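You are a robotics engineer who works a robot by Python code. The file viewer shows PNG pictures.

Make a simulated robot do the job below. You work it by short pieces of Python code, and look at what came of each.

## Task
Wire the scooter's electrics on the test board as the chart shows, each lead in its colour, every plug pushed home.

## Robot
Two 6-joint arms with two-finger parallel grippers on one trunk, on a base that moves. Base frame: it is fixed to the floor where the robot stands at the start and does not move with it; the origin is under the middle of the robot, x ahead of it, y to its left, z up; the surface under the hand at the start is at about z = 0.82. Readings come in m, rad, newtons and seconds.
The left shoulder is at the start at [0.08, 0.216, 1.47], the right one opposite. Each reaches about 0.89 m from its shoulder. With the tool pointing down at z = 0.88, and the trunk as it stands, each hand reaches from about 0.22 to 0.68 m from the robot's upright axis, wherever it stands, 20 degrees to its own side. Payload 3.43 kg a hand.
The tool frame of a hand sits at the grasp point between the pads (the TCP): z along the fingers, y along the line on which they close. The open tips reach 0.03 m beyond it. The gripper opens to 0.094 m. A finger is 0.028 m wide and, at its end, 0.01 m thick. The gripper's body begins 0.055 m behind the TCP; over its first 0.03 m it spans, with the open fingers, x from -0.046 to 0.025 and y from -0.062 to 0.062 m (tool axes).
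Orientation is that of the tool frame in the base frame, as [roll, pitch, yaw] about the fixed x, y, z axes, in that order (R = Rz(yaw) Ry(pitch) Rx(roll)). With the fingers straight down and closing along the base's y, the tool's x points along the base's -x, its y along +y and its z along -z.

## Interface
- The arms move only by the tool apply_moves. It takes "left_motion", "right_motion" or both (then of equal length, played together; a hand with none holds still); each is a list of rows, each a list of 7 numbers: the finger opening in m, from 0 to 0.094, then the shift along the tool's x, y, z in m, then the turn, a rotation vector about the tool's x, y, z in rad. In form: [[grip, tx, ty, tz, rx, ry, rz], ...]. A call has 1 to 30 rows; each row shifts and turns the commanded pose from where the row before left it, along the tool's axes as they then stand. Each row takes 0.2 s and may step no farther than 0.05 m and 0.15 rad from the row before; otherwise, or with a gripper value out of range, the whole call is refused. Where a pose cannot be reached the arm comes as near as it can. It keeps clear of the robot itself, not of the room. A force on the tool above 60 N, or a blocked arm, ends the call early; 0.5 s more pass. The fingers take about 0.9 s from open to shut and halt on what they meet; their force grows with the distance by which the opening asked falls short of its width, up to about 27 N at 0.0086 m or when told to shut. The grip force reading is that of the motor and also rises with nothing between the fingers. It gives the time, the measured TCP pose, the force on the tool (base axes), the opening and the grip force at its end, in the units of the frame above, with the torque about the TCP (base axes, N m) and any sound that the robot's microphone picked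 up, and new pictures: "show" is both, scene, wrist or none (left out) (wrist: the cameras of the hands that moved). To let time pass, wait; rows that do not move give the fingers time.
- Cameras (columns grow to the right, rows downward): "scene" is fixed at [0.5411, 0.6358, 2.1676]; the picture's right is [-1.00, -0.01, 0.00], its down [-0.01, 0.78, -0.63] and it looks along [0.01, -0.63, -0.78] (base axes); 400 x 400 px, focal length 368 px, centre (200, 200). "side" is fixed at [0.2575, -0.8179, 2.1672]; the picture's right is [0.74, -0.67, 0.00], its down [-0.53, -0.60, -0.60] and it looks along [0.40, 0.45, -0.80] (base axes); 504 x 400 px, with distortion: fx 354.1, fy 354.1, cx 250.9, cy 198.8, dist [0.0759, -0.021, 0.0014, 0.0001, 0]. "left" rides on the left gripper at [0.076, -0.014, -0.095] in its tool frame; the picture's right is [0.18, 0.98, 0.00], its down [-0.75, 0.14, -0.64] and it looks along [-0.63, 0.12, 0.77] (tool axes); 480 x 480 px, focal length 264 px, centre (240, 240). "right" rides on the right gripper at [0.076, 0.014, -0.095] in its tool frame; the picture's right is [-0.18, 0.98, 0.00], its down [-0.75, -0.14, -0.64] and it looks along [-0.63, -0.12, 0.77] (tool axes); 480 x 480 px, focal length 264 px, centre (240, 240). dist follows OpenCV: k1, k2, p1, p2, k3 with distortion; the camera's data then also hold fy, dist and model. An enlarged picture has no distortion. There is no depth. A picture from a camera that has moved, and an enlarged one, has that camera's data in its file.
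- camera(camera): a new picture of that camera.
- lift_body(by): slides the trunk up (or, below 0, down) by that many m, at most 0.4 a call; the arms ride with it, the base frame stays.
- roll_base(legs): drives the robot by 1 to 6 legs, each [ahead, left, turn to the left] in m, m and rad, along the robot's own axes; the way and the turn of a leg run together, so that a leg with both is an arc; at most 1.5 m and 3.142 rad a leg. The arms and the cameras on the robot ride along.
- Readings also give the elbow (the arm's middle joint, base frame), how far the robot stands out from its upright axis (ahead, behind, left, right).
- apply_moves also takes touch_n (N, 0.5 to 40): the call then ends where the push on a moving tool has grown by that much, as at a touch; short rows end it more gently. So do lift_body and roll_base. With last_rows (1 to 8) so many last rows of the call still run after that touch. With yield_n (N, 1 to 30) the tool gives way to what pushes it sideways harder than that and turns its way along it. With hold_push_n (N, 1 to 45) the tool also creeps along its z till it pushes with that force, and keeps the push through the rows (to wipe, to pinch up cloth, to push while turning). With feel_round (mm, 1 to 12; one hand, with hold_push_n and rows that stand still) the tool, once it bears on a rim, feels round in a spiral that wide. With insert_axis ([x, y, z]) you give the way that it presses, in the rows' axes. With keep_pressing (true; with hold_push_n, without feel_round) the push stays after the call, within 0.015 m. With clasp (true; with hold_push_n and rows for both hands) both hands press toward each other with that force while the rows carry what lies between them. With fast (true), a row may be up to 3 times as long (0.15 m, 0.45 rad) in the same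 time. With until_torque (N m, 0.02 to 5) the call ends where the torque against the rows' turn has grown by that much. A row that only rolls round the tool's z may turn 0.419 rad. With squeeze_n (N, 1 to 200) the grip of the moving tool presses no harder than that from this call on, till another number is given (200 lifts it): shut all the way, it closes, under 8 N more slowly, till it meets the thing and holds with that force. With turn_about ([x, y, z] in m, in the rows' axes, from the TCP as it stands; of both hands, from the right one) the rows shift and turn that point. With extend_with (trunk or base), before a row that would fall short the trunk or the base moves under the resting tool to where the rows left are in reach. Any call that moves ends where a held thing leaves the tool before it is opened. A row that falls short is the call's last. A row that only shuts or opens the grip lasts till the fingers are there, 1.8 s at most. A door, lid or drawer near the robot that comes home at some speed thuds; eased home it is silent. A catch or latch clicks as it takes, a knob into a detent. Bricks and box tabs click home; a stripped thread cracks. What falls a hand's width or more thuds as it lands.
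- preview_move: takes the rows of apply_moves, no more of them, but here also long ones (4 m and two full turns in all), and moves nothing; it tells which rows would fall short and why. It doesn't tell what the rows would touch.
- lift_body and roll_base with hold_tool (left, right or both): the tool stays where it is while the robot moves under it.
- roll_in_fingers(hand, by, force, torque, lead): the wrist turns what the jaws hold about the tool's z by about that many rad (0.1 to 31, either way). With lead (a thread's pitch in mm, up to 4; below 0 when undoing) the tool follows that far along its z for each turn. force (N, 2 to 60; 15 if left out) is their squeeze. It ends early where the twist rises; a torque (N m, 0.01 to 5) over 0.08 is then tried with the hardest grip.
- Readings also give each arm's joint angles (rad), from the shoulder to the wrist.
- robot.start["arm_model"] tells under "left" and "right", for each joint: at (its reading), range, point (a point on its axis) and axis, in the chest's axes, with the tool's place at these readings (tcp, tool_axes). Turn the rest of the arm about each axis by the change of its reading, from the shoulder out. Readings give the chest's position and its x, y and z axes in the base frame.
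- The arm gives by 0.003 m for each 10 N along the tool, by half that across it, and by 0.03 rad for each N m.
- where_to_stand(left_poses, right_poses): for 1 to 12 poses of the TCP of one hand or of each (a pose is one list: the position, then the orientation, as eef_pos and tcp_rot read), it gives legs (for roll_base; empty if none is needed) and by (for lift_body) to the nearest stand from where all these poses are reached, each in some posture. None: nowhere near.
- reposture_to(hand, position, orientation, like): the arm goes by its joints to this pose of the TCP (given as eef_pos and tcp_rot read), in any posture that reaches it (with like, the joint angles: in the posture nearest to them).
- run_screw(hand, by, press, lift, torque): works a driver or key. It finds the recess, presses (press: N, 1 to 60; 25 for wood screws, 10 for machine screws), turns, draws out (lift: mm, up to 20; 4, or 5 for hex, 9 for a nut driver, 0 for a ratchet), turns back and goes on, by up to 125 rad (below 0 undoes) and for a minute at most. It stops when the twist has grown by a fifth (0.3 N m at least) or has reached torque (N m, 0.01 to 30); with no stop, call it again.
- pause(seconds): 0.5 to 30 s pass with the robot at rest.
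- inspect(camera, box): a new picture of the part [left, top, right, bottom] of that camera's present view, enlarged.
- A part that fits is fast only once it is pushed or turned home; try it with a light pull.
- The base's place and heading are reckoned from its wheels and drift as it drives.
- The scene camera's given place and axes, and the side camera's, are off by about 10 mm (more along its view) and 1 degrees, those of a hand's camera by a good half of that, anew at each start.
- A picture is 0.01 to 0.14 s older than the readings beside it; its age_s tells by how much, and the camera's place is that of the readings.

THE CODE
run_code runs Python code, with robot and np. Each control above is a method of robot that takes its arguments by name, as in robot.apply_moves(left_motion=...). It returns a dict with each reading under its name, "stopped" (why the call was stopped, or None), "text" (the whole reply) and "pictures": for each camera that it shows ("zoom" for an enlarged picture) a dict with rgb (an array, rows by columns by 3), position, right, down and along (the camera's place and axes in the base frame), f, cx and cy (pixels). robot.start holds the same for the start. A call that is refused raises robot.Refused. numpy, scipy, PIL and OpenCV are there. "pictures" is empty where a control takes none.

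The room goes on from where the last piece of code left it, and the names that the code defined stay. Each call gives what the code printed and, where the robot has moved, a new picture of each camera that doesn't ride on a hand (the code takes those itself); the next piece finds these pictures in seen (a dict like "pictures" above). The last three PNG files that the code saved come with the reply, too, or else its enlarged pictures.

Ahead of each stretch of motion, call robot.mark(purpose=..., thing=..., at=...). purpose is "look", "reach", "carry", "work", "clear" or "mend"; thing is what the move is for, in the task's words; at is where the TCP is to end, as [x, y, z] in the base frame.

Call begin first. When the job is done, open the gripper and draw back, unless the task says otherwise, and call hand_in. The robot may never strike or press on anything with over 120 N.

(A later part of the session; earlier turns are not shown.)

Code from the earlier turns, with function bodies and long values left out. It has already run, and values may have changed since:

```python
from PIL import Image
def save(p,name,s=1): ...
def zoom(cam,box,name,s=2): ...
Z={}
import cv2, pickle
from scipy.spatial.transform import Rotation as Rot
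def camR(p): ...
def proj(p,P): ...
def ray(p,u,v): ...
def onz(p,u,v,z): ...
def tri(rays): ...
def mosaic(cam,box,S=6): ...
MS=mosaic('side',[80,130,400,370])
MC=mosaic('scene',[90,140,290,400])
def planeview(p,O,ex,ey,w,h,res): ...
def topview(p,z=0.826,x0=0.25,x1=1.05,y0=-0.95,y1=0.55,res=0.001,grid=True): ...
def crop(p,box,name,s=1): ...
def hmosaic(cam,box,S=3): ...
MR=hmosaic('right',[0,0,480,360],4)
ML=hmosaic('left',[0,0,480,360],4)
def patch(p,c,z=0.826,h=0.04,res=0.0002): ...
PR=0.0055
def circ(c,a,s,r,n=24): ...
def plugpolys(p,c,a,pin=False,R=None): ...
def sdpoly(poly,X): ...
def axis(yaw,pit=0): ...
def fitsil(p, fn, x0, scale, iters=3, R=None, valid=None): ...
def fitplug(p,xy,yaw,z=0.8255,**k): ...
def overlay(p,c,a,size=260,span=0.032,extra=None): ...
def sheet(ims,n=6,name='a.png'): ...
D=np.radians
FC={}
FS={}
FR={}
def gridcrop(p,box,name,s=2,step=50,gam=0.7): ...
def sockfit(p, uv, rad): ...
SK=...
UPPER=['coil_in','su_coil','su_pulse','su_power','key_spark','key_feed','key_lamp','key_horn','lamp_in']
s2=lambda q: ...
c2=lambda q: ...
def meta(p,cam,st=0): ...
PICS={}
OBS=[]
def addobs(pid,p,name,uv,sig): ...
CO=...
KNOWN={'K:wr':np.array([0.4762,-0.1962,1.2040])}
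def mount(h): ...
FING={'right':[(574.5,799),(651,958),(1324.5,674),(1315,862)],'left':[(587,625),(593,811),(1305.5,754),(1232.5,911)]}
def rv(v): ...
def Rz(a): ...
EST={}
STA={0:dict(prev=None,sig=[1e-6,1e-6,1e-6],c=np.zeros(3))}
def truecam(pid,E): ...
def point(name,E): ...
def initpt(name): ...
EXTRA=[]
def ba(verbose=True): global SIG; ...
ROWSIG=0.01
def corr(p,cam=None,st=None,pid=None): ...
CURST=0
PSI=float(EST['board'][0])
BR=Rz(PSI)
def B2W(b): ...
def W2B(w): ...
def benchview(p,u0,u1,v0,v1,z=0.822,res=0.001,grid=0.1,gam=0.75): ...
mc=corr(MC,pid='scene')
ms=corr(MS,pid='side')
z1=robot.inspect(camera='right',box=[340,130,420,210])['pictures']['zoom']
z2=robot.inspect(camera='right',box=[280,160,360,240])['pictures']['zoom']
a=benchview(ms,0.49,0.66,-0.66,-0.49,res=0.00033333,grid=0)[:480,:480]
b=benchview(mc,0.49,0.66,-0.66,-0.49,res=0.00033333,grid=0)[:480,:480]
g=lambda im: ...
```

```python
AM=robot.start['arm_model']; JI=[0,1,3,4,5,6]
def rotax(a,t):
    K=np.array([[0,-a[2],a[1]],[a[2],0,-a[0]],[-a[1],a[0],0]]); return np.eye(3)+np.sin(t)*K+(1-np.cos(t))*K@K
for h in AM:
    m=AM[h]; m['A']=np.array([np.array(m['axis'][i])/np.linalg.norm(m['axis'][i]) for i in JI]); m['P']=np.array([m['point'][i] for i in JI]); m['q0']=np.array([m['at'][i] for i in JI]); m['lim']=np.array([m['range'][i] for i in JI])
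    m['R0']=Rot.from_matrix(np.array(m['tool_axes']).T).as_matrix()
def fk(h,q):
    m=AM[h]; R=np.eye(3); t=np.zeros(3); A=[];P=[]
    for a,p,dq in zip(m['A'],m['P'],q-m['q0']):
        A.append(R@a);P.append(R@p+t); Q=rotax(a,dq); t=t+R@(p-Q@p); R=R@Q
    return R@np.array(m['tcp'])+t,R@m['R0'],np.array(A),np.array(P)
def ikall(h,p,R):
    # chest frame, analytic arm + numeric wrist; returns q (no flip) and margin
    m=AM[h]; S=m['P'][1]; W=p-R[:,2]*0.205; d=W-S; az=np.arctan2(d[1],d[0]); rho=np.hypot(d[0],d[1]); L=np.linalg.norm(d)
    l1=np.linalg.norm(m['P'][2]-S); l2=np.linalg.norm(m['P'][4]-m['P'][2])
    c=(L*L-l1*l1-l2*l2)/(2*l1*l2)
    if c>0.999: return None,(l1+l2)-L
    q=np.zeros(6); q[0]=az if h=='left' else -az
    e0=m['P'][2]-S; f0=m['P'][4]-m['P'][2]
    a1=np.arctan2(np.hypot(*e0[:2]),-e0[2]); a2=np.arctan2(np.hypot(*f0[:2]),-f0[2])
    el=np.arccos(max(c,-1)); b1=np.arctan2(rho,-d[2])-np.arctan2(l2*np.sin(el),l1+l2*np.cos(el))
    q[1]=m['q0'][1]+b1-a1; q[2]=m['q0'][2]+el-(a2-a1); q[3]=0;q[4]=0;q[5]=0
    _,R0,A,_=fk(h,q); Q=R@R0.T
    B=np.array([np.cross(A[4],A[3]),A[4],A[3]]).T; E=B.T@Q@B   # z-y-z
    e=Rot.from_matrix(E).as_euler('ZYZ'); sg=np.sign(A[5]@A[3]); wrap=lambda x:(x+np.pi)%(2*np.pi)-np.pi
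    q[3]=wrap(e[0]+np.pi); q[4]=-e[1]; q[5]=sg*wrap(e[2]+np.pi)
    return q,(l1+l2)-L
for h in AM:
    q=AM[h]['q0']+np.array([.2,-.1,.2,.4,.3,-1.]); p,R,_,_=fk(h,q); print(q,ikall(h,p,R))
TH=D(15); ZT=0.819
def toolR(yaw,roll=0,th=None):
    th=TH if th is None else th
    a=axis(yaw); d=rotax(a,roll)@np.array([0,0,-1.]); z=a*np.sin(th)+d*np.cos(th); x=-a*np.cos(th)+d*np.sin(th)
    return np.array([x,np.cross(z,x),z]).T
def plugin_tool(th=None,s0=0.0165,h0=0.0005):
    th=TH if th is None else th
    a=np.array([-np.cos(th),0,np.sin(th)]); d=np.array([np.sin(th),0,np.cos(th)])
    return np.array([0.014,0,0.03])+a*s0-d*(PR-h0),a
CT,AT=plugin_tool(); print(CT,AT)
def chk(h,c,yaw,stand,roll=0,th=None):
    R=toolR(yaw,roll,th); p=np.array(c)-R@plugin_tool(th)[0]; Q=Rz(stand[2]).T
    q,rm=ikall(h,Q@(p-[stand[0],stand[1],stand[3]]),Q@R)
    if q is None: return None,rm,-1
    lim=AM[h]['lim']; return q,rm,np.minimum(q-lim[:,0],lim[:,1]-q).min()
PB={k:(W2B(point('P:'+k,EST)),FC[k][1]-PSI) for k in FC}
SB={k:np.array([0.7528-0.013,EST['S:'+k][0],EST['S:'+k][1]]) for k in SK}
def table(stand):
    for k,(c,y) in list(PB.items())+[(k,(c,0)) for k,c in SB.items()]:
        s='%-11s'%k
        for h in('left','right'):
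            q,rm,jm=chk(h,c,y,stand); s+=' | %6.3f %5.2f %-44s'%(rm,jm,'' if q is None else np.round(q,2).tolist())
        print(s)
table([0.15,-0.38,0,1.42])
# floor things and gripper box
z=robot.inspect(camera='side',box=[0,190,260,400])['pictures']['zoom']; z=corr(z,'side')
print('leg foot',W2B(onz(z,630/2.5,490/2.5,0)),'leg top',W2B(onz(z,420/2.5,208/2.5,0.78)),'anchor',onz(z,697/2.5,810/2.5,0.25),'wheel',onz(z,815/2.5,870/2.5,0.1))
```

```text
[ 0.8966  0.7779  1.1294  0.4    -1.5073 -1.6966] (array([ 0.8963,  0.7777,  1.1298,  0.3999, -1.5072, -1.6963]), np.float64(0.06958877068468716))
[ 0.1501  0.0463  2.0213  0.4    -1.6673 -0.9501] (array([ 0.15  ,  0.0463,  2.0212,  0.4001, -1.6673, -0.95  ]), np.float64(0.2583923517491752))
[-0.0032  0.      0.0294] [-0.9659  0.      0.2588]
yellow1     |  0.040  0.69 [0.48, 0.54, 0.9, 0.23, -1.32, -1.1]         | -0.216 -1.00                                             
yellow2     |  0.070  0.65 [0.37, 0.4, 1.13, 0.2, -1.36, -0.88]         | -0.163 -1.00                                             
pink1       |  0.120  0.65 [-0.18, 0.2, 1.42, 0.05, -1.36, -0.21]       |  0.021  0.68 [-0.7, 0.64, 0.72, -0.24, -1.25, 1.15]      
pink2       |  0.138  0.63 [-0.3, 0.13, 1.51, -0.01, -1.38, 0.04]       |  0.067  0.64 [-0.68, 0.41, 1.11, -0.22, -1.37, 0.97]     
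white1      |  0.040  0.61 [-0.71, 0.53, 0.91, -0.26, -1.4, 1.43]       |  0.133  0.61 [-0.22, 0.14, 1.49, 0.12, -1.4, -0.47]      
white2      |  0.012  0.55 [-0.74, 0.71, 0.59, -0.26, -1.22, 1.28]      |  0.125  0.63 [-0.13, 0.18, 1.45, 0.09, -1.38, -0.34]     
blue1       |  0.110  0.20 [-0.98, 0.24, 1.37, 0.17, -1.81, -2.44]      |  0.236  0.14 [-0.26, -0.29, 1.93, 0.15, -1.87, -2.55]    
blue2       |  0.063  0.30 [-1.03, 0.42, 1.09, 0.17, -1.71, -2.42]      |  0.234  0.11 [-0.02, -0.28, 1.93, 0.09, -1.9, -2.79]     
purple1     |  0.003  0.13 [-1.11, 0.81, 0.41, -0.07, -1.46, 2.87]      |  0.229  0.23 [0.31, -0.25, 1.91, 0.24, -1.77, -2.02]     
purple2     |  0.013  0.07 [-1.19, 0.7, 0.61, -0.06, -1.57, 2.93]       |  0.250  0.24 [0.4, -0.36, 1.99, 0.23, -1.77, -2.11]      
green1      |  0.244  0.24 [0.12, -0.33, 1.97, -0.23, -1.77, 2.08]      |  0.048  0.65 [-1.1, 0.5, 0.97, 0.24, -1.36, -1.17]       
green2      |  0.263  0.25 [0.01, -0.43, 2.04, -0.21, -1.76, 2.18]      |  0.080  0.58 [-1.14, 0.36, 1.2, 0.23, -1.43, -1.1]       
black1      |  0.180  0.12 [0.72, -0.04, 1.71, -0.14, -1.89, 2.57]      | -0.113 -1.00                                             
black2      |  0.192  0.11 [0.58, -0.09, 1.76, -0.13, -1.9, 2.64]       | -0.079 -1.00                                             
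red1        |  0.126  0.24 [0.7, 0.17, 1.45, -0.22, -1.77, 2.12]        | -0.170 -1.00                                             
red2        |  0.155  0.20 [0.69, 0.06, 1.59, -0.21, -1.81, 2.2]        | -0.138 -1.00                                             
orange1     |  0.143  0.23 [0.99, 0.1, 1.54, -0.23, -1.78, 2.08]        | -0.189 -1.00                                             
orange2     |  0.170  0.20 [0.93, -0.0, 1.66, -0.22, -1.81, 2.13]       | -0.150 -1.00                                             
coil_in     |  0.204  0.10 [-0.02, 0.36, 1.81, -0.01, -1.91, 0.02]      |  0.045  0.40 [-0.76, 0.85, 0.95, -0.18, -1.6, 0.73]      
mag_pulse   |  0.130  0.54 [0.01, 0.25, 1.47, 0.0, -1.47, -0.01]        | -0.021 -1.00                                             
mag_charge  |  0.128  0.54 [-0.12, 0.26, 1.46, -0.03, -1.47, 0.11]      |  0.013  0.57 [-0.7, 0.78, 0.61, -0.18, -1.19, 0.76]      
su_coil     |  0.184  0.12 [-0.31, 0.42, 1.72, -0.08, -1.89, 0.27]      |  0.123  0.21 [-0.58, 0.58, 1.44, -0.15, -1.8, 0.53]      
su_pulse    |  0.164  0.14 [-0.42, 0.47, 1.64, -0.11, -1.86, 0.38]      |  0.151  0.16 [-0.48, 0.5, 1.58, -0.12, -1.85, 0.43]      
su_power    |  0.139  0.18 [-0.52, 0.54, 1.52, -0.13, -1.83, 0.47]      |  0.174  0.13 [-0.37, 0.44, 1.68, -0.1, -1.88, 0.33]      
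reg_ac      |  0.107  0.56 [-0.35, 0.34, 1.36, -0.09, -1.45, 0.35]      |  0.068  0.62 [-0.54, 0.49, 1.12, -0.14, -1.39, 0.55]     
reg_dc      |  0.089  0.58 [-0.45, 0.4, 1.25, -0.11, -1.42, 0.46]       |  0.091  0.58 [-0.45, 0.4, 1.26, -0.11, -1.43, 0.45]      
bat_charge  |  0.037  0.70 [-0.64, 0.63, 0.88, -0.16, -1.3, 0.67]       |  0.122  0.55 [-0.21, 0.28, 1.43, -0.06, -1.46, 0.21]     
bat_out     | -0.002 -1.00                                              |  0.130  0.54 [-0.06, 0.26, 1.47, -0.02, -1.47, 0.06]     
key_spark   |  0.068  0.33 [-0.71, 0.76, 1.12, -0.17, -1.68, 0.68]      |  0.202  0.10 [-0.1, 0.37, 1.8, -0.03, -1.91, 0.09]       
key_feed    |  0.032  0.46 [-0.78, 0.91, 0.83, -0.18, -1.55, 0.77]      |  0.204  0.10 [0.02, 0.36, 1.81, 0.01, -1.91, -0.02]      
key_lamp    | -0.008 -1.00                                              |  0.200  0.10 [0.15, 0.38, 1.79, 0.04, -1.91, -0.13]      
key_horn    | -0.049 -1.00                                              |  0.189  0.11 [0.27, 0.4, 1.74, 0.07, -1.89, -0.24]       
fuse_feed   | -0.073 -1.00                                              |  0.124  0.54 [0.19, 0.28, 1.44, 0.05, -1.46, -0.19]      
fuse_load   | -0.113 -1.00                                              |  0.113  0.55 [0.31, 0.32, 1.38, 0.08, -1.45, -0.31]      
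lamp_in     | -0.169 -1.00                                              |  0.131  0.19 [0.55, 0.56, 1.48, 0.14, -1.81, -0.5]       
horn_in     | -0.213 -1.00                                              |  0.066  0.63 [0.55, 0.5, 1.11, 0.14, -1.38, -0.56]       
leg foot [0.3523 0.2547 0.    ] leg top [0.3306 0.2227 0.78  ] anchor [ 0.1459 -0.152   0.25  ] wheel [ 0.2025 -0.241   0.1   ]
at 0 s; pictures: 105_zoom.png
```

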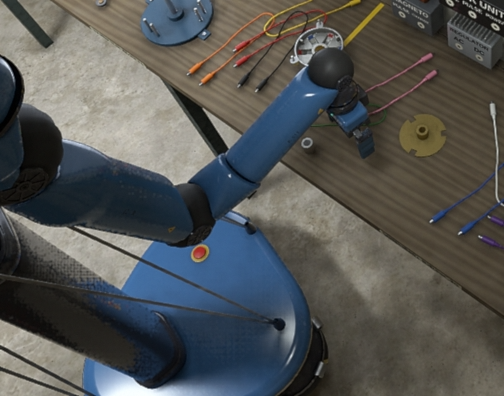

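```python
need={'left':['orange1','bat_out','yellow1','yellow2','red2','black2','green1','green2','mag_pulse','mag_charge','reg_ac','reg_dc','coil_in','su_coil','su_power'],
'right':['white1','white2','blue1','blue2','purple1','purple2','pink2','fuse_feed','fuse_load','horn_in','lamp_in','key_spark','key_feed','key_lamp','key_horn','su_pulse','bat_charge']}
out=[]
for u in np.arange(0.08,0.22,0.02):
  for v in np.arange(-0.48,-0.33,0.02):
    for z in(1.38,1.42,1.468,1.50):
        rm=9;jm=9
        for h in need:
            for k in need[h]:
                c,y=PB[k] if k in PB else (SB[k],0)
                for dc in ([np.zeros(3),np.array([0,0,0.05])] if k in PB else [np.zeros(3),np.array([-0.04,0,0.02])]):
                    q,a,b=chk(h,c+dc,y,[u,v,0,z]); rm=min(rm,a); jm=min(jm,b)
        out.append((min(rm*5,jm),round(u,2),round(v,2),z,round(rm,3),round(jm,2)))
out.sort(reverse=True); [print(o) for o in out[:12]]
# gripper outline check
def drawbox(p,im,s,off,T,R,lo,hi,col):
    C=np.array([[x,y,z] for x in(lo[0],hi[0]) for y in(lo[1],hi[1]) for z in(lo[2],hi[2])]); q=(proj(p,C@R.T+T)-off)*s
    for i in range(8):
        for j in range(i):
            if bin(i^j).count('1')==1: cv2.line(im,tuple(q[i].astype(int)),tuple(q[j].astype(int)),col,1,cv2.LINE_AA)
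T=np.array([0.4762,-0.1962,0.999]); R=np.diag([-1.,1,-1]); ims=[]
for p in(mc,ms):
    q=proj(p,T+[0,0,0.08]).astype(int); off=q-200
    im=gridcrop(p,(off[0],off[1],off[0]+400,off[1]+400),None,2,1000,0.6)
    drawbox(p,im,2,off,T,R,(-0.046,-0.028,-0.115),(-0.025,0.028,-0.08),(255,255,0))
    drawbox(p,im,2,off,T,R,(-0.025,-0.052,-0.072),(0.025,0.052,-0.055),(0,255,0))
    drawbox(p,im,2,off,T,R,(-0.014,0.047,-0.03),(0.014,0.057,0.03),(255,0,0));drawbox(p,im,2,off,T,R,(-0.014,-0.057,-0.03),(0.014,-0.047,0.03),(255,0,0))
    ims.append(im)
sheet(ims,2,'a.png')
```

```text
(np.float64(0.09917439232585312), np.float64(0.22), np.float64(-0.42), 1.5, np.float64(0.02), np.float64(0.18))
(np.float64(0.08640988494392299), np.float64(0.2), np.float64(-0.42), 1.468, np.float64(0.027), np.float64(0.09))
(np.float64(0.08635690552129205), np.float64(0.2), np.float64(-0.44), 1.468, np.float64(0.02), np.float64(0.09))
(np.float64(0.08051103763505374), np.float64(0.2), np.float64(-0.4), 1.468, np.float64(0.016), np.float64(0.09))
(np.float64(0.07576502127961848), np.float64(0.18), np.float64(-0.42), 1.468, np.float64(0.015), np.float64(0.1))
(np.float64(0.07390855539743035), np.float64(0.22), np.float64(-0.46), 1.468, np.float64(0.023), np.float64(0.07))
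(np.float64(0.07373827959070622), np.float64(0.22), np.float64(-0.4), 1.468, np.float64(0.028), np.float64(0.07))
(np.float64(0.07370727354619211), np.float64(0.22), np.float64(-0.38), 1.468, np.float64(0.016), np.float64(0.07))
(np.float64(0.07350278956990208), np.float64(0.22), np.float64(-0.42), 1.468, np.float64(0.039), np.float64(0.07))
(np.float64(0.07350103238743566), np.float64(0.22), np.float64(-0.44), 1.468, np.float64(0.032), np.float64(0.07))
(np.float64(0.06301530311922932), np.float64(0.22), np.float64(-0.48), 1.468, np.float64(0.013), np.float64(0.07))
(np.float64(0.055490754706133405), np.float64(0.22), np.float64(-0.44), 1.5, np.float64(0.011), np.float64(0.18))
at 0 s; pictures: a.png
```

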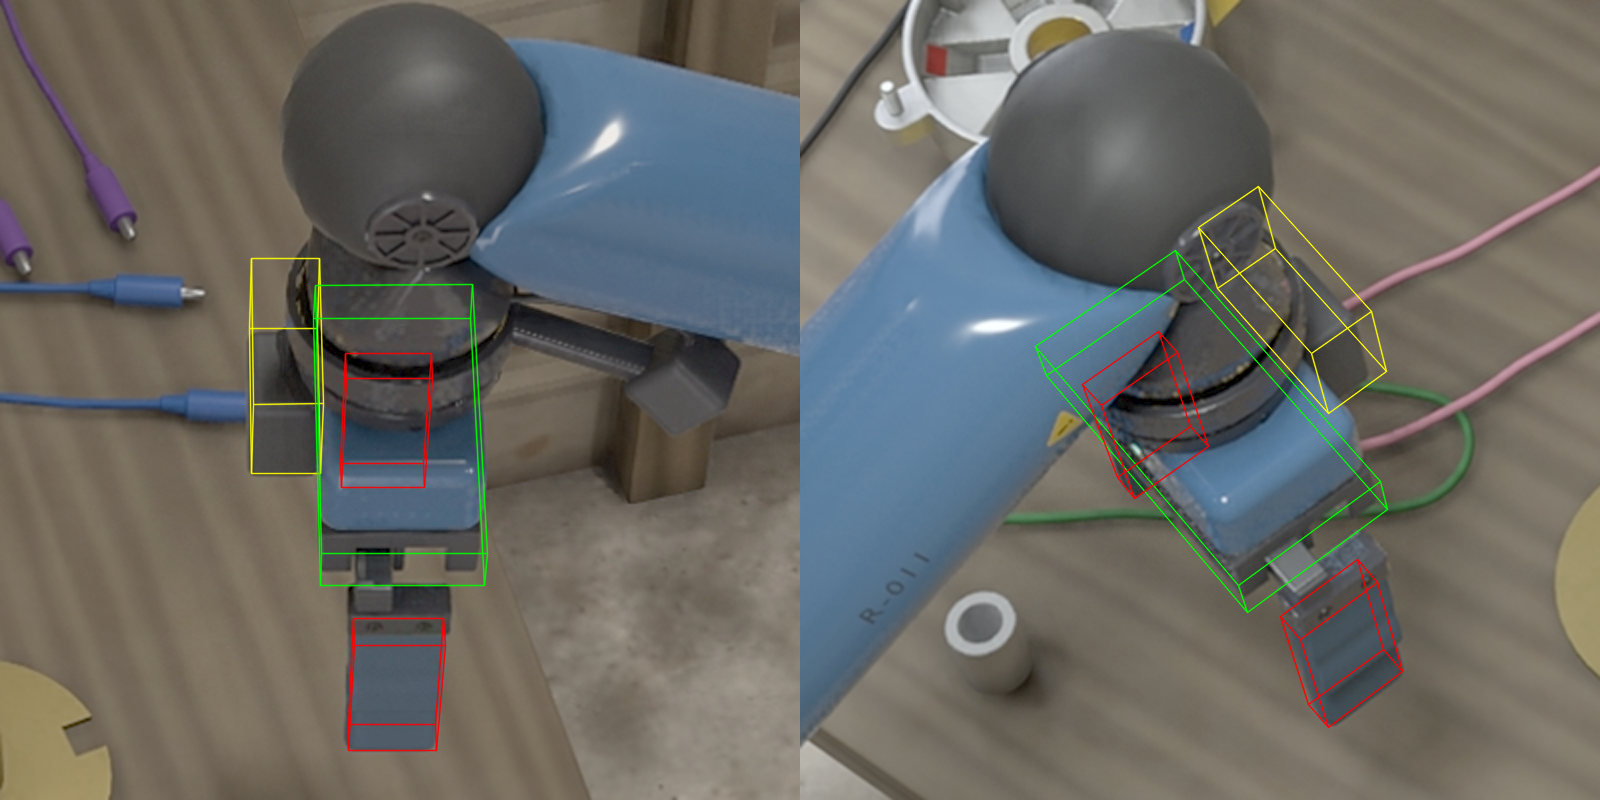

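```python
TH=D(17)
for st in([0.16,-0.41,0,1.468],[0.18,-0.41,0,1.468]):
    print(st)
    for h in need:
        for k in need[h]:
            c,y=PB[k] if k in PB else (SB[k],0)
            a=chk(h,c,y,st); b=chk(h,c+([0,0,0.06] if k in PB else [-0.04,0,0.02]),y,st)
            print('  %-5s %-11s %6.3f %5.2f | %6.3f %5.2f'%(h,k,a[1],a[2],b[1],b[2]), None if a[0] is None else a[0].round(2))
for roll in(-0.4,-0.25,0.25,0.4): print(roll,chk('left',SB['bat_out'],0,[0.16,-0.41,0,1.468],roll))
zoom('scene',[280,0,400,200],'a.png',2); zoom('side',[0,0,250,200],'b.png',2)
```

```text
[0.16, -0.41, 0, 1.468]
  left  orange1      0.092  0.40 |  0.132  0.21 [ 1.03  0.19  1.27 -0.26 -1.6   2.08]
  left  bat_out      0.001  0.30 |  0.037  0.76 [-0.72  0.83  0.34 -0.24 -0.95  0.84]
  left  yellow1      0.008  0.49 |  0.044  0.66 [ 0.55  0.66  0.52  0.31 -1.07 -1.26]
  left  yellow2      0.041  0.83 |  0.078  0.61 [ 0.45  0.43  0.91  0.26 -1.18 -1.01]
  left  red2         0.107  0.36 |  0.149  0.17 [ 0.75  0.13  1.35 -0.24 -1.65  2.17]
  left  black2       0.143  0.25 |  0.188  0.06 [ 0.66 -0.03  1.54 -0.16 -1.76  2.57]
  left  green1       0.202  0.39 |  0.253  0.22 [ 0.22 -0.31  1.8  -0.27 -1.61  2.01]
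  left  green2       0.220  0.41 |  0.274  0.23 [ 0.13 -0.42  1.87 -0.26 -1.6   2.1 ]
  left  mag_pulse    0.112  0.71 |  0.155  0.62 [ 0.08  0.21  1.38  0.02 -1.29 -0.08]
  left  mag_charge   0.113  0.71 |  0.156  0.62 [-0.05  0.21  1.38 -0.02 -1.3   0.05]
  left  reg_ac       0.098  0.72 |  0.140  0.61 [-0.3   0.26  1.31 -0.09 -1.29  0.31]
  left  reg_dc       0.083  0.74 |  0.124  0.62 [-0.41  0.33  1.22 -0.12 -1.27  0.43]
  left  coil_in      0.199  0.25 |  0.244  0.15 [ 0.05  0.26  1.79  0.01 -1.75 -0.04]
  left  su_coil      0.187  0.26 |  0.230  0.16 [-0.25  0.3   1.74 -0.07 -1.75  0.23]
  left  su_power     0.149  0.30 |  0.189  0.18 [-0.49  0.41  1.57 -0.14 -1.71  0.45]
  right white1       0.105  0.80 |  0.147  0.61 [-0.29  0.14  1.34  0.12 -1.21 -0.43]
  right white2       0.099  0.82 |  0.141  0.63 [-0.2   0.16  1.31  0.08 -1.19 -0.28]
  right blue1        0.191  0.28 |  0.240  0.09 [-0.37 -0.25  1.75  0.19 -1.73 -2.46]
  right blue2        0.192  0.24 |  0.243  0.06 [-0.12 -0.26  1.76  0.13 -1.77 -2.69]
  right purple1      0.195  0.39 |  0.245  0.22 [ 0.24 -0.28  1.77  0.27 -1.61 -1.98]
  right purple2      0.214  0.40 |  0.267  0.23 [ 0.32 -0.38  1.85  0.26 -1.61 -2.06]
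  right pink2        0.030  0.78 |  0.066  0.62 [-0.75  0.5   0.81 -0.27 -1.16  1.11]
  right fuse_feed    0.110  0.71 |  0.153  0.62 [ 0.13  0.22  1.37  0.04 -1.29 -0.13]
  right fuse_load    0.102  0.72 |  0.145  0.62 [ 0.26  0.25  1.33  0.08 -1.29 -0.27]
  right horn_in      0.063  0.76 |  0.103  0.64 [ 0.52  0.41  1.09  0.15 -1.24 -0.55]
  right lamp_in      0.142  0.31 |  0.181  0.19 [ 0.52  0.43  1.53  0.15 -1.7  -0.48]
  right key_spark    0.194  0.26 |  0.238  0.15 [-0.17  0.28  1.77 -0.05 -1.75  0.16]
  right key_feed     0.199  0.25 |  0.244  0.15 [-0.05  0.26  1.79 -0.01 -1.75  0.04]
  right key_lamp     0.198  0.25 |  0.243  0.15 [ 0.09  0.27  1.78  0.03 -1.75 -0.08]
  right key_horn     0.191  0.26 |  0.235  0.16 [ 0.21  0.29  1.75  0.06 -1.75 -0.19]
  right su_pulse     0.133  0.32 |  0.172  0.20 [-0.55  0.46  1.49 -0.15 -1.69  0.51]
  right bat_charge   0.099  0.72 |  0.141  0.62 [-0.29  0.26  1.31 -0.09 -1.29  0.3 ]
[0.18, -0.41, 0, 1.468]
  left  orange1      0.099  0.40 |  0.140  0.22 [ 1.07  0.16  1.31 -0.27 -1.6   2.03]
  left  bat_out      0.014  0.58 |  0.049  0.72 [-0.74  0.68  0.62 -0.22 -1.09  0.83]
  left  yellow1      0.021  0.68 |  0.057  0.61 [ 0.57  0.55  0.72  0.29 -1.16 -1.25]
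  left  yellow2      0.054  0.79 |  0.092  0.58 [ 0.47  0.37  1.02  0.26 -1.22 -1.02]
  left  red2         0.117  0.36 |  0.160  0.17 [ 0.79  0.08  1.41 -0.25 -1.65  2.14]
  left  black2       0.153  0.25 |  0.199  0.06 [ 0.69 -0.07  1.58 -0.17 -1.76  2.54]
  left  green1       0.211  0.41 |  0.263  0.24 [ 0.24 -0.36  1.84 -0.27 -1.59  2.  ]
  left  green2       0.229  0.43 |  0.283  0.26 [ 0.15 -0.48  1.91 -0.26 -1.58  2.09]
  left  mag_pulse    0.126  0.70 |  0.169  0.61 [ 0.08  0.15  1.46  0.03 -1.31 -0.09]
  left  mag_charge   0.127  0.69 |  0.170  0.61 [-0.05  0.15  1.46 -0.02 -1.31  0.06]
  left  reg_ac       0.113  0.70 |  0.154  0.60 [-0.31  0.21  1.39 -0.09 -1.31  0.32]
  left  reg_dc       0.097  0.71 |  0.138  0.60 [-0.43  0.27  1.3  -0.13 -1.3   0.45]
  left  coil_in      0.217  0.23 |  0.261  0.14 [ 0.05  0.21  1.86  0.02 -1.78 -0.05]
  left  su_coil      0.204  0.24 |  0.247  0.14 [-0.27  0.25  1.81 -0.08 -1.77  0.24]
  left  su_power     0.165  0.27 |  0.204  0.16 [-0.51  0.36  1.64 -0.14 -1.74  0.47]
  right white1       0.118  0.79 |  0.161  0.60 [-0.3   0.08  1.41  0.12 -1.22 -0.41]
  right white2       0.113  0.81 |  0.155  0.61 [-0.21  0.1   1.38  0.08 -1.2  -0.27]
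  right blue1        0.200  0.29 |  0.251  0.11 [-0.4  -0.3   1.79  0.19 -1.72 -2.43]
  right blue2        0.202  0.25 |  0.254  0.07 [-0.13 -0.32  1.8   0.13 -1.75 -2.68]
  right purple1      0.205  0.40 |  0.256  0.22 [ 0.26 -0.33  1.81  0.27 -1.61 -2.  ]
  right purple2      0.223  0.41 |  0.276  0.24 [ 0.35 -0.44  1.88  0.26 -1.6  -2.1 ]
  right pink2        0.041  0.80 |  0.078  0.59 [-0.78  0.43  0.91 -0.27 -1.21  1.12]
  right fuse_feed    0.125  0.69 |  0.168  0.60 [ 0.14  0.16  1.45  0.04 -1.31 -0.14]
  right fuse_load    0.117  0.70 |  0.159  0.60 [ 0.27  0.19  1.41  0.08 -1.31 -0.28]
  right horn_in      0.077  0.73 |  0.116  0.61 [ 0.54  0.35  1.18  0.16 -1.28 -0.57]
  right lamp_in      0.157  0.28 |  0.196  0.17 [ 0.54  0.39  1.6   0.15 -1.73 -0.49]
  right key_spark    0.211  0.23 |  0.255  0.14 [-0.18  0.23  1.84 -0.05 -1.77  0.16]
  right key_feed     0.217  0.23 |  0.261  0.14 [-0.05  0.21  1.86 -0.01 -1.78  0.04]
  right key_lamp     0.216  0.23 |  0.260  0.14 [ 0.09  0.22  1.86  0.03 -1.78 -0.08]
  right key_horn     0.208  0.24 |  0.252  0.14 [ 0.22  0.24  1.82  0.07 -1.77 -0.2 ]
  right su_pulse     0.149  0.28 |  0.187  0.17 [-0.57  0.41  1.57 -0.16 -1.72  0.53]
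  right bat_charge   0.114  0.70 |  0.155  0.60 [-0.3   0.2   1.39 -0.09 -1.31  0.31]
-0.4 (array([-0.5911,  0.5183,  0.8548,  0.1867, -0.9093,  0.5717]), np.float64(0.0342660607048515), np.float64(0.8199277712810329))
-0.25 (array([-0.6405,  0.5871,  0.7711,  0.0183, -0.9732,  0.6708]), np.float64(0.025902013239114785), np.float64(0.7361572879741491))
0.25 (None, np.float64(-0.034382596273984656), -1)
0.4 (None, np.float64(-0.05948325717967773), -1)
at 0 s; pictures: a.png, b.png
```

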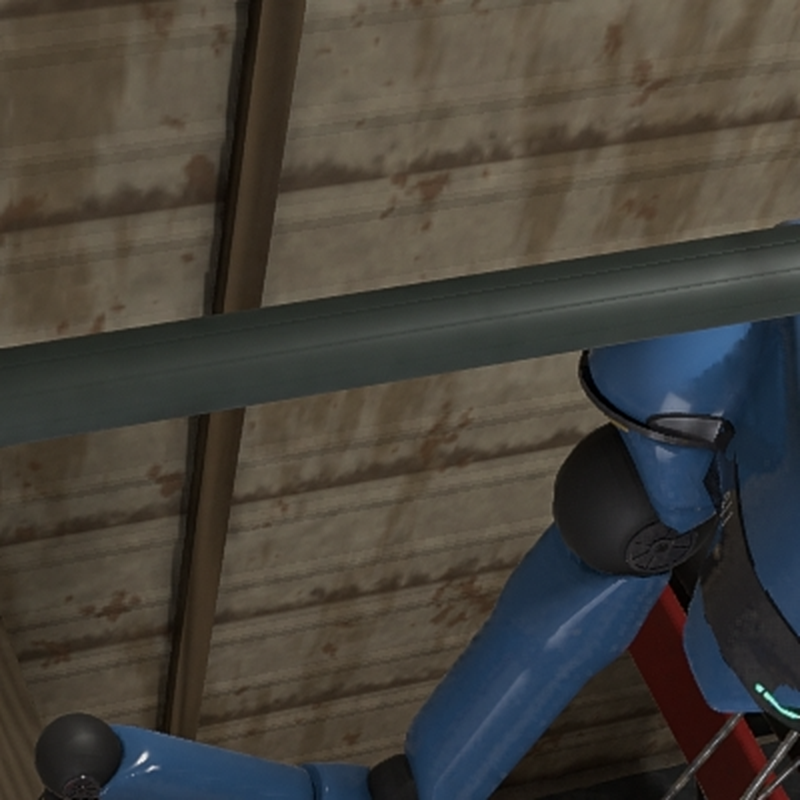

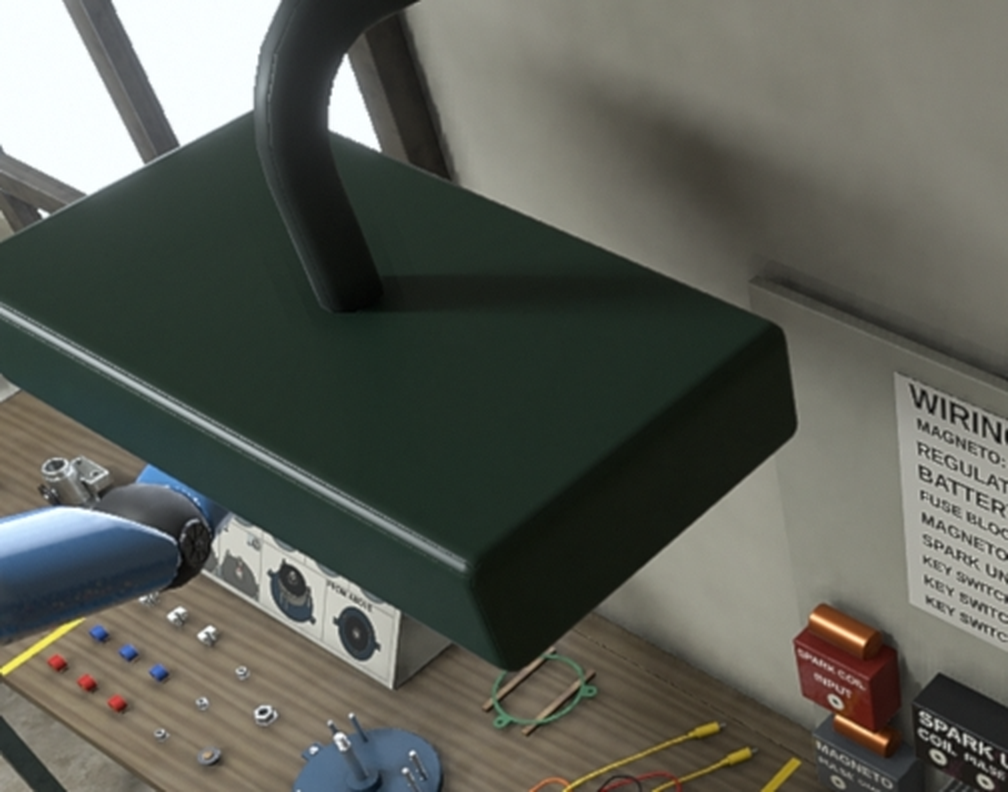

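```python
z=corr(robot.inspect(camera='side',box=[0,0,250,200])['pictures']['zoom'],'side')
sc=corr(robot.camera(camera='scene')['pictures']['scene'],'scene')
for nm,uv in dict(low=(512,668),far=(795,428),top=(255,112),left=(0,372)).items():
    print(nm)
    for zz in(2.0,1.9,1.85,1.8,1.75,1.7,1.6):
        P=onz(z,uv[0]/2,uv[1]/2,zz); print('   ',zz,W2B(P).round(2),proj(sc,P).round())
# robot's top in the scene picture
print(proj(sc,[[0.08,-0.216,1.57],[0.08,-0.216,1.65],[-0.12,0,1.7]]))
s=robot.camera(camera='side')['pictures']['side']; print({k:v for k,v in s.items() if k!='rgb'})
print(proj(corr(s,'side'),[[0.08,-0.216,1.47],[0.08,-0.216,1.57],[0.08,-0.216,1.65],[-0.12,0,1.7],[-0.12,0,1.0]]))
zoom('side',[0,130,200,400],'a.png',2.5)
```

```text
low
    2.0 [ 0.12 -0.71  2.  ] [ 297. -152.]
    1.9 [ 0.17 -0.62  1.9 ] [286. -92.]
    1.85 [ 0.19 -0.58  1.85] [280. -63.]
    1.8 [ 0.22 -0.53  1.8 ] [275. -35.]
    1.75 [ 0.24 -0.49  1.75] [269.  -7.]
    1.7 [ 0.27 -0.45  1.7 ] [264.  21.]
    1.6 [ 0.32 -0.36  1.6 ] [254.  74.]
far
    2.0 [ 0.19 -0.71  2.  ] [ 271. -151.]
    1.9 [ 0.28 -0.62  1.9 ] [244. -89.]
    1.85 [ 0.33 -0.58  1.85] [231. -59.]
    1.8 [ 0.37 -0.53  1.8 ] [218. -29.]
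    1.75 [ 0.42 -0.49  1.75] [206.   0.]
    1.7 [ 0.46 -0.45  1.7 ] [193.  30.]
    1.6 [ 0.55 -0.36  1.6 ] [168.  87.]
top
    2.0 [ 0.21 -0.53  2.  ] [ 292. -137.]
    1.9 [ 0.31 -0.35  1.9 ] [274. -52.]
    1.85 [ 0.36 -0.25  1.85] [264.  -5.]
    1.8 [ 0.41 -0.16  1.8 ] [254.  46.]
    1.75 [ 0.46 -0.07  1.75] [243. 100.]
    1.7 [0.51 0.03 1.7 ] [231. 159.]
    1.6 [0.61 0.22 1.6 ] [203. 292.]
left
    2.0 [ 0.12 -0.57  2.  ] [ 321. -142.]
    1.9 [ 0.17 -0.41  1.9 ] [324. -67.]
    1.85 [ 0.19 -0.32  1.85] [325. -27.]
    1.8 [ 0.22 -0.24  1.8 ] [327.  15.]
    1.75 [ 0.24 -0.16  1.75] [328.  58.]
    1.7 [ 0.27 -0.07  1.7 ] [330. 103.]
    1.6 [0.31 0.09 1.6 ] [333. 199.]
[[372.2392  95.0722]
 [383.7104  68.1199]
 [523.7726 103.9764]]
{'position': array([ 0.2575, -0.8179,  2.1672]), 'right': array([ 0.7444, -0.6677,  0.    ]), 'down': array([-0.534 , -0.5953, -0.6005]), 'along': array([ 0.4009,  0.447 , -0.7997]), 'f': 354.1, 'cx': 250.9, 'cy': 198.8, 'fy': 354.1, 'dist': array([ 0.0759, -0.021 ,  0.0014,  0.0001,  0.    ]), 'model': 'radial', 'age_s': 0.048}
[[   4.5051  269.6708]
 [ -24.5343  246.9161]
 [ -53.2111  224.4456]
 [-239.6239  193.4729]
 [  -1.2111  324.3291]]
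at 0 s; pictures: a.png
```

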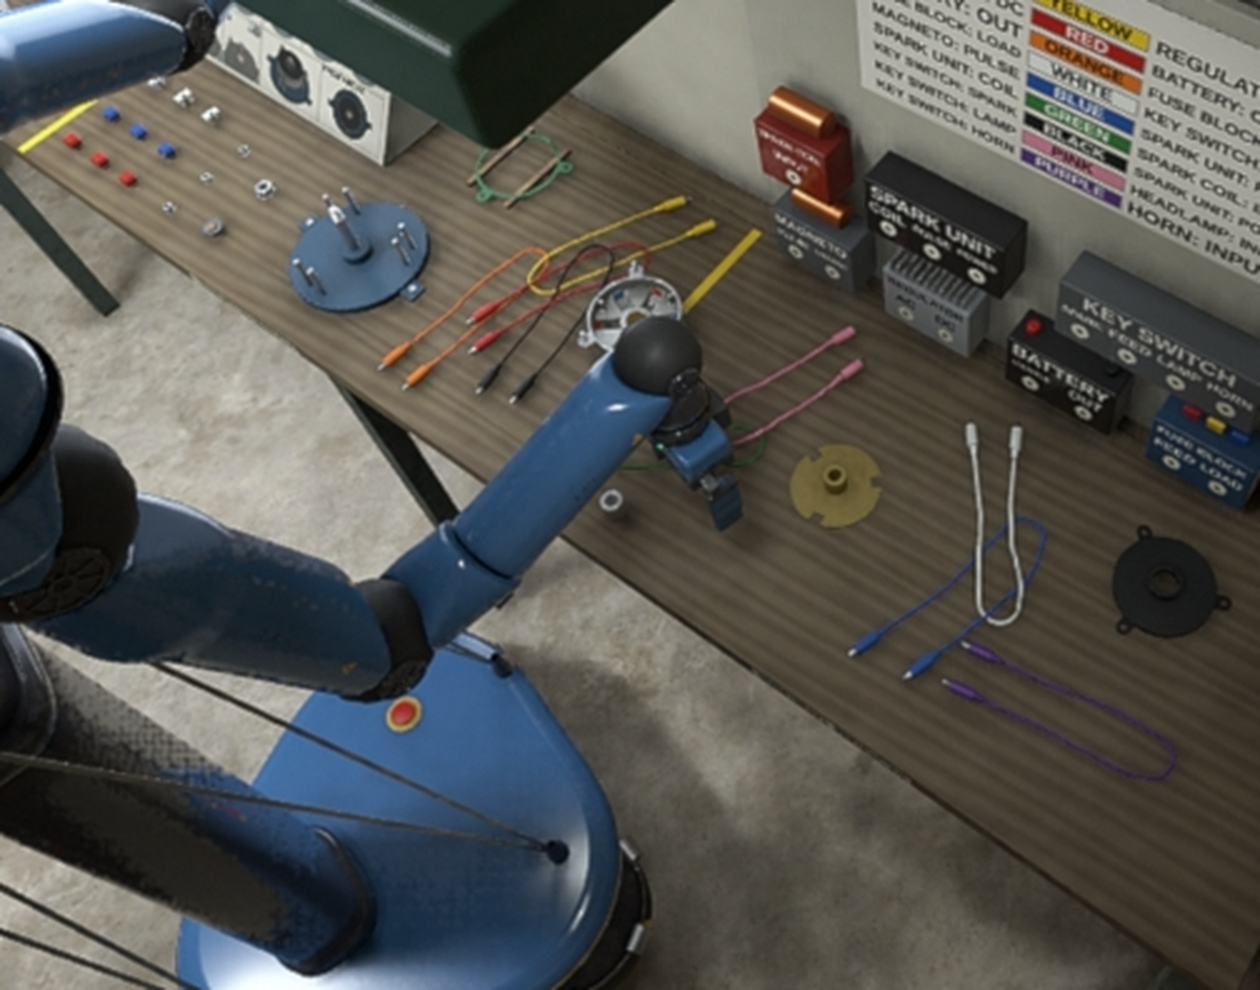

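```python
ml=corr(ML,pid='l0')
zz=corr(robot.inspect(camera='side',box=[0,80,150,230])['pictures']['zoom'],'side')
c=W2B(onz(zz,548/2,493/2,0.819)); print('card front right foot',c, 'back foot',W2B(onz(zz,628/2,437/2,0.819)))
for uv in[(696,1074),(725,400),(742,10)]:
    o,d=ray(ml,*uv); o=W2B(o);d=W2B(d); print(o+d*(c[1]-o[1])/d[1], o,d)
print('hand',W2B(robot.start['left_eef_pos']))
tgt=B2W([0.175,-0.41,0]); leg=Rz(-PSI/2)@tgt/(np.sin(PSI/2)/(PSI/2)); print(tgt,leg)
for t in np.linspace(0,1,6):
    th=PSI*t; p=Rz(th/2)@leg*t*(np.sinc(th/2/np.pi))
    print(t,[W2B(p+Rz(th)@np.array(x)).round(3) for x in([0.556,0.614,1.069],[0.4775,-0.196,0.969],[0.22,0.27,0])])
```

```text
card front right foot [0.5894 0.4167 0.819 ] back foot [0.6814 0.407  0.819 ]
[0.721  0.4167 1.0962] [0.6192 0.4596 1.1962] [ 0.6833 -0.2876 -0.6711]
[0.6594 0.4167 0.9958] [0.6192 0.4596 1.1962] [ 0.1927 -0.2053 -0.9596]
[0.6066 0.4167 0.9096] [0.6192 0.4596 1.1962] [-0.0432 -0.1478 -0.9881]
hand [0.6941 0.4523 1.0989]
[ 0.2737 -0.3519  0.    ] [ 0.2269 -0.3852  0.    ]
0.0 [array([0.694, 0.452, 1.069]), array([ 0.412, -0.311,  0.969]), array([0.282, 0.205, 0.   ])]
0.2 [array([0.696, 0.402, 1.069]), array([ 0.454, -0.375,  0.969]), array([0.297, 0.134, 0.   ])]
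0.4 [array([0.701, 0.352, 1.069]), array([ 0.499, -0.437,  0.969]), array([0.316, 0.064, 0.   ])]
0.6000000000000001 [array([0.709, 0.302, 1.069]), array([ 0.547, -0.496,  0.969]), array([ 0.339, -0.006,  0.   ])]
0.8 [array([0.719, 0.253, 1.069]), array([ 0.598, -0.552,  0.969]), array([ 0.365, -0.074,  0.   ])]
1.0 [array([0.731, 0.204, 1.069]), array([ 0.652, -0.606,  0.969]), array([ 0.395, -0.14 ,  0.   ])]
at 0 s; pictures: 112_zoom.png
```

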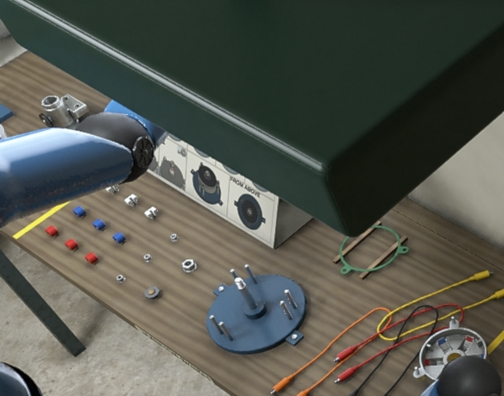

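```python
robot.mark(purpose='reach',thing='orange lead',at=[0.655,0.384,1.099])
LAST=robot.roll_base(legs=[[float(leg[0]),float(leg[1]),PSI]])
print(LAST['text'])
```

```text
time: 3.7
left_eef_pos: [0.6516, 0.3952, 1.0995]
left_tcp_rot: [3.14, 0.001, -2.913]
left_contact_force: [-0.7, -0.2, 0.1]
left_wrist_torque: [0.0, 0.0, 0.02]
left_grip_width: 0.0938
left_grasp_force: 0.1
left_joint angles: [0.696, 0.878, 0.0, 0.929, 0.0, -1.808, -0.696]
left_elbow: [0.4595, 0.1392, 1.2659]
right_eef_pos: [0.7594, -0.411, 1.0003]
right_tcp_rot: [3.141, -0.001, -2.911]
right_contact_force: [0.6, 0.1, -0.4]
right_wrist_torque: [-0.01, -0.03, 0.05]
right_grip_width: 0.0941
right_grasp_force: 0.1
right_joint angles: [-0.051, 0.147, 0.0, 1.822, 0.0, -1.969, 0.051]
right_elbow: [0.4662, -0.4967, 1.1183]
the head leant on something, up to 28 N
trunk travel left (down, up): [-0.801, 0.039]
robot x, y, heading: [0.2495, -0.3287, 0.232]
stands out: [0.609, 0.41, 0.676, 0.35]
chest position: [0.2498, -0.3295, 1.4697]
chest axes: [[0.9735, 0.2286, -0.0002], [-0.2286, 0.9735, -0.0002], [0.0001, 0.0002, 1.0]]
stops so far: 1
stopped in leg 1: the robot was blocked (no touch is felt); the commanded pose is now the measured one
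at 4 s; pictures: scene, side
```

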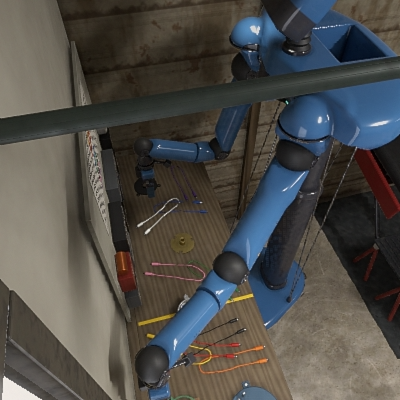

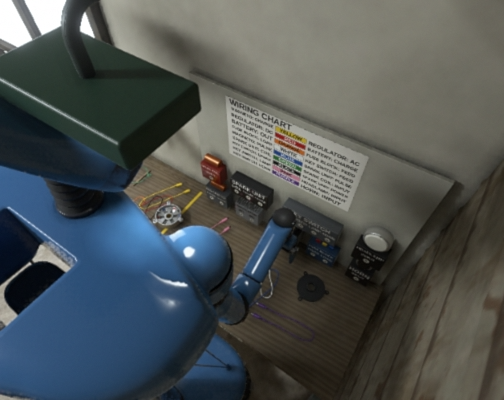

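```python
za=zoom('side',[0,20,240,260],'a.png',2.5); zb=zoom('scene',[220,0,400,180],'b.png',2.5)
s0=robot.start['pictures']['side']['rgb']; s1=seen['side']['rgb']
Image.fromarray(np.hstack([s0[:200,:230],s1[:200,:230]])).resize((1380,600),Image.LANCZOS).save('c.png')
print(W2B([0.2495,-0.3287,0]),0.232-PSI, 'expected on the arc at this heading',W2B(Rz(0.232/2)@leg*0.232/PSI))
```

```text
[ 0.1575 -0.3814  0.    ] -0.02569038641339208 expected on the arc at this heading [ 0.1532 -0.3721  0.    ]
at 4 s; pictures: a.png, b.png, c.png
```

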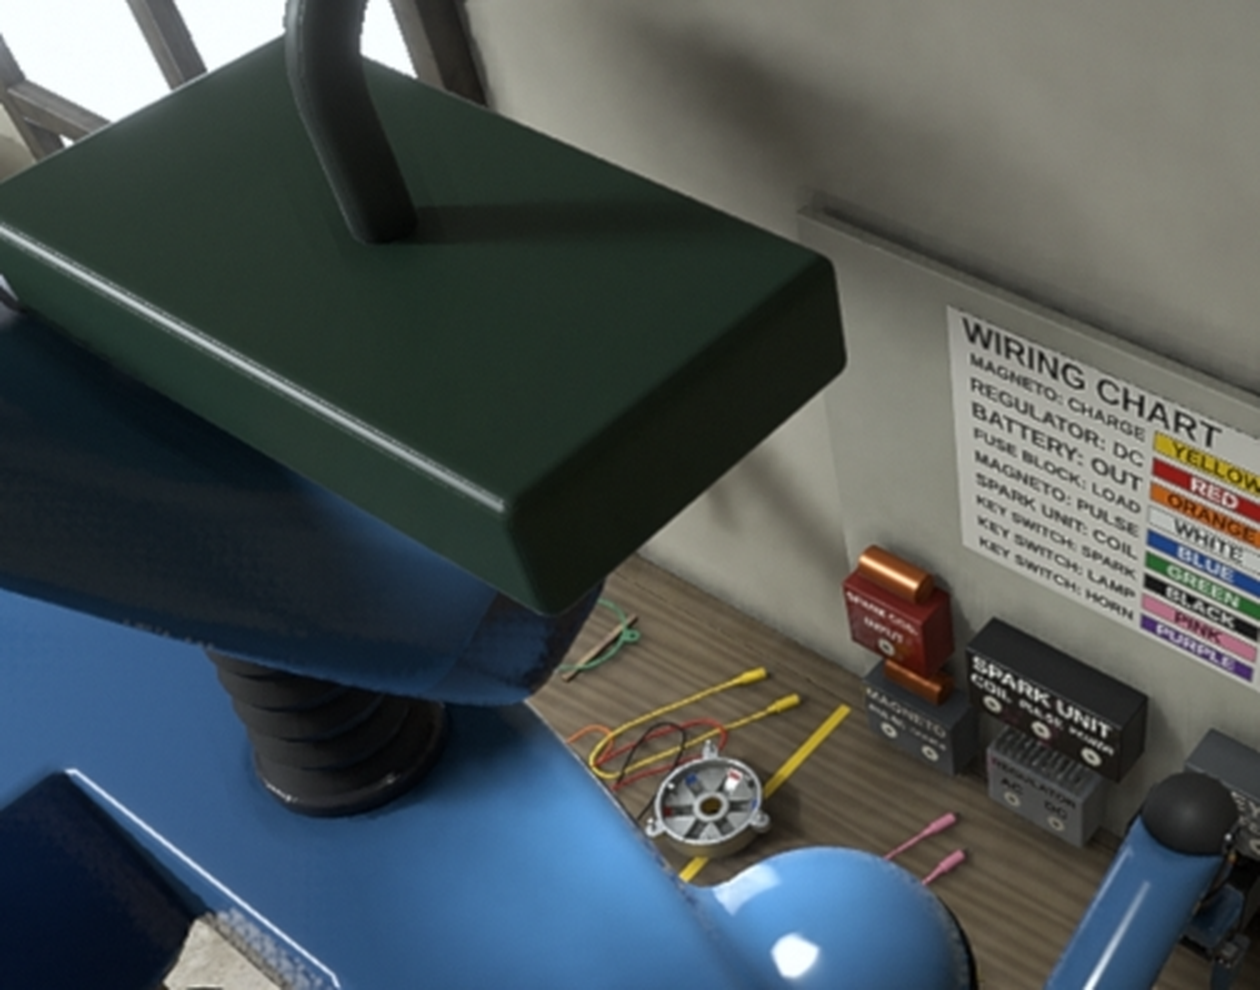

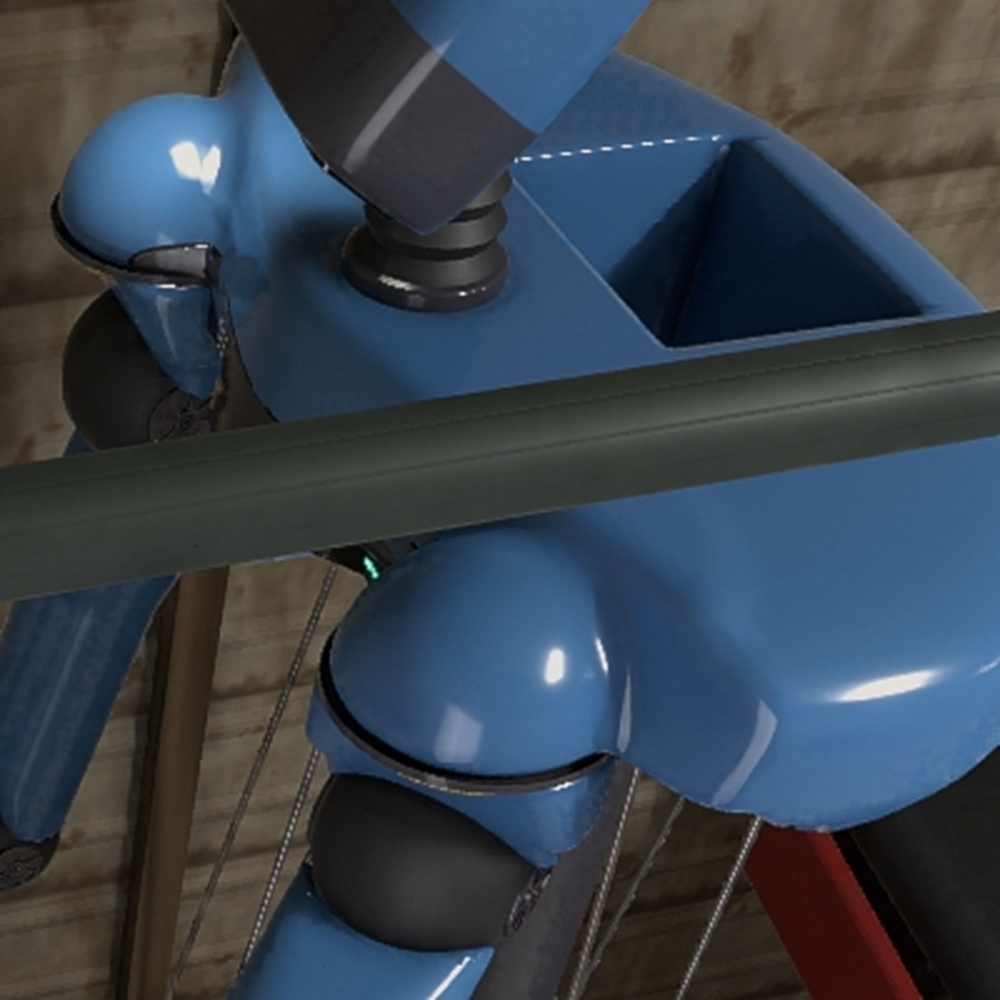

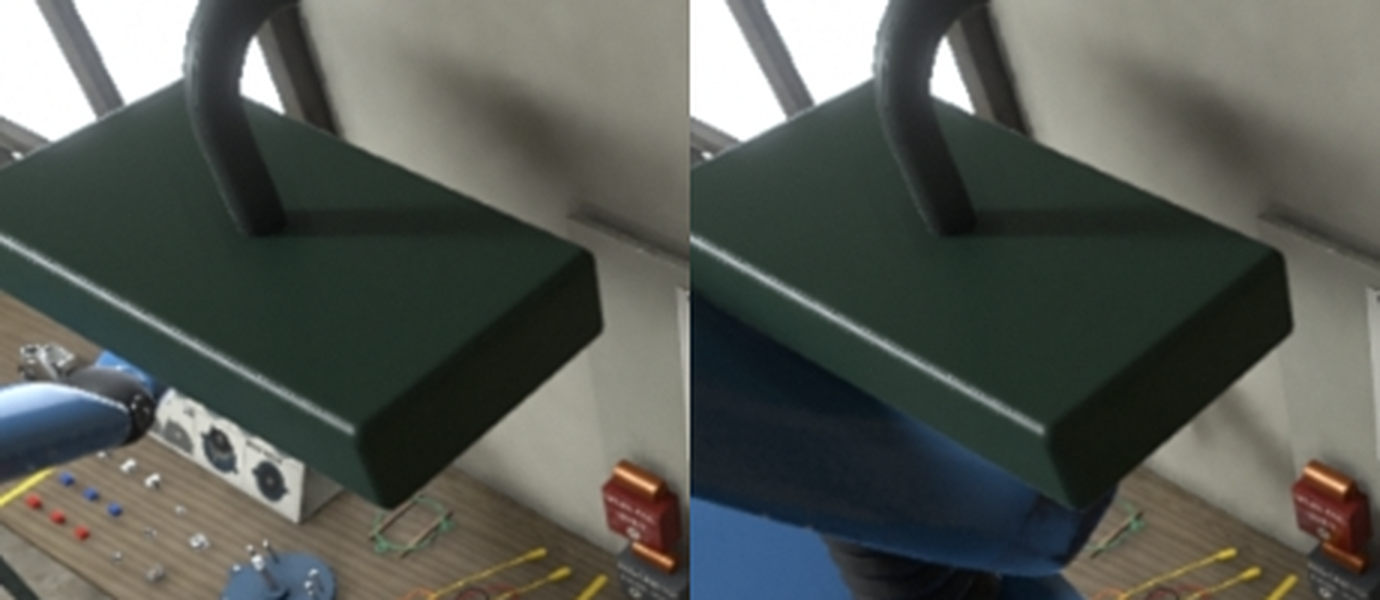

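```python
st=[0.1575,-0.3814,-0.0257,1.42]
for h in need:
    print(h,[(k,round(chk(h,*(PB[k] if k in PB else (SB[k],0)),st)[1],3),round(chk(h,*(PB[k] if k in PB else (SB[k],0)),st)[2],2)) for k in need[h]].__repr__().replace('np.float64',''))
robot.mark(purpose='mend',thing='head clear of the lamp',at=[0.652,0.395,1.05])
LAST=robot.lift_body(by=-0.05); print(LAST['text'])
```

```text
left [('orange1', (0.142), (0.22)), ('bat_out', (0.013), (0.57)), ('yellow1', (0.05), (0.67)), ('yellow2', (0.082), (0.64)), ('red2', (0.155), (0.18)), ('black2', (0.191), (0.09)), ('green1', (0.247), (0.23)), ('green2', (0.266), (0.24)), ('mag_pulse', (0.146), (0.56)), ('mag_charge', (0.144), (0.56)), ('reg_ac', (0.123), (0.57)), ('reg_dc', (0.105), (0.59)), ('coil_in', (0.223), (0.11)), ('su_coil', (0.203), (0.13)), ('su_power', (0.158), (0.18))]
right [('white1', (0.138), (0.64)), ('white2', (0.13), (0.66)), ('blue1', (0.231), (0.11)), ('blue2', (0.229), (0.08)), ('purple1', (0.227), (0.22)), ('purple2', (0.248), (0.22)), ('pink2', (0.069), (0.65)), ('fuse_feed', (0.131), (0.57)), ('fuse_load', (0.12), (0.58)), ('horn_in', (0.074), (0.64)), ('lamp_in', (0.14), (0.21)), ('key_spark', (0.21), (0.13)), ('key_feed', (0.213), (0.12)), ('key_lamp', (0.208), (0.13)), ('key_horn', (0.198), (0.14)), ('su_pulse', (0.157), (0.18)), ('bat_charge', (0.128), (0.57))]
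time: 4.9
left_eef_pos: [0.6518, 0.3948, 1.0502]
left_tcp_rot: [3.14, 0.001, -2.913]
left_contact_force: [0.6, -0.3, 0.4]
left_wrist_torque: [0.02, -0.01, 0.03]
left_grip_width: 0.0938
left_grasp_force: 0.1
left_joint angles: [0.696, 0.88, 0.0, 0.929, 0.0, -1.806, -0.696]
left_elbow: [0.4608, 0.137, 1.2184]
right_eef_pos: [0.7597, -0.4114, 0.95]
right_tcp_rot: [3.141, -0.001, -2.911]
right_contact_force: [0.7, -0.3, -0.4]
right_wrist_torque: [0.02, 0.0, 0.02]
right_grip_width: 0.0941
right_grasp_force: 0.1
right_joint angles: [-0.051, 0.147, 0.0, 1.822, 0.0, -1.969, 0.051]
right_elbow: [0.4656, -0.4958, 1.0636]
trunk travel left (down, up): [-0.751, 0.089]
robot x, y, heading: [0.2494, -0.3286, 0.232]
stands out: [0.609, 0.41, 0.676, 0.35]
chest position: [0.2503, -0.3302, 1.4196]
chest axes: [[0.9735, 0.2285, 0.0], [-0.2285, 0.9735, 0.0], [0.0, 0.0, 1.0]]
stops so far: 1
at 5 s; pictures: scene, side
```

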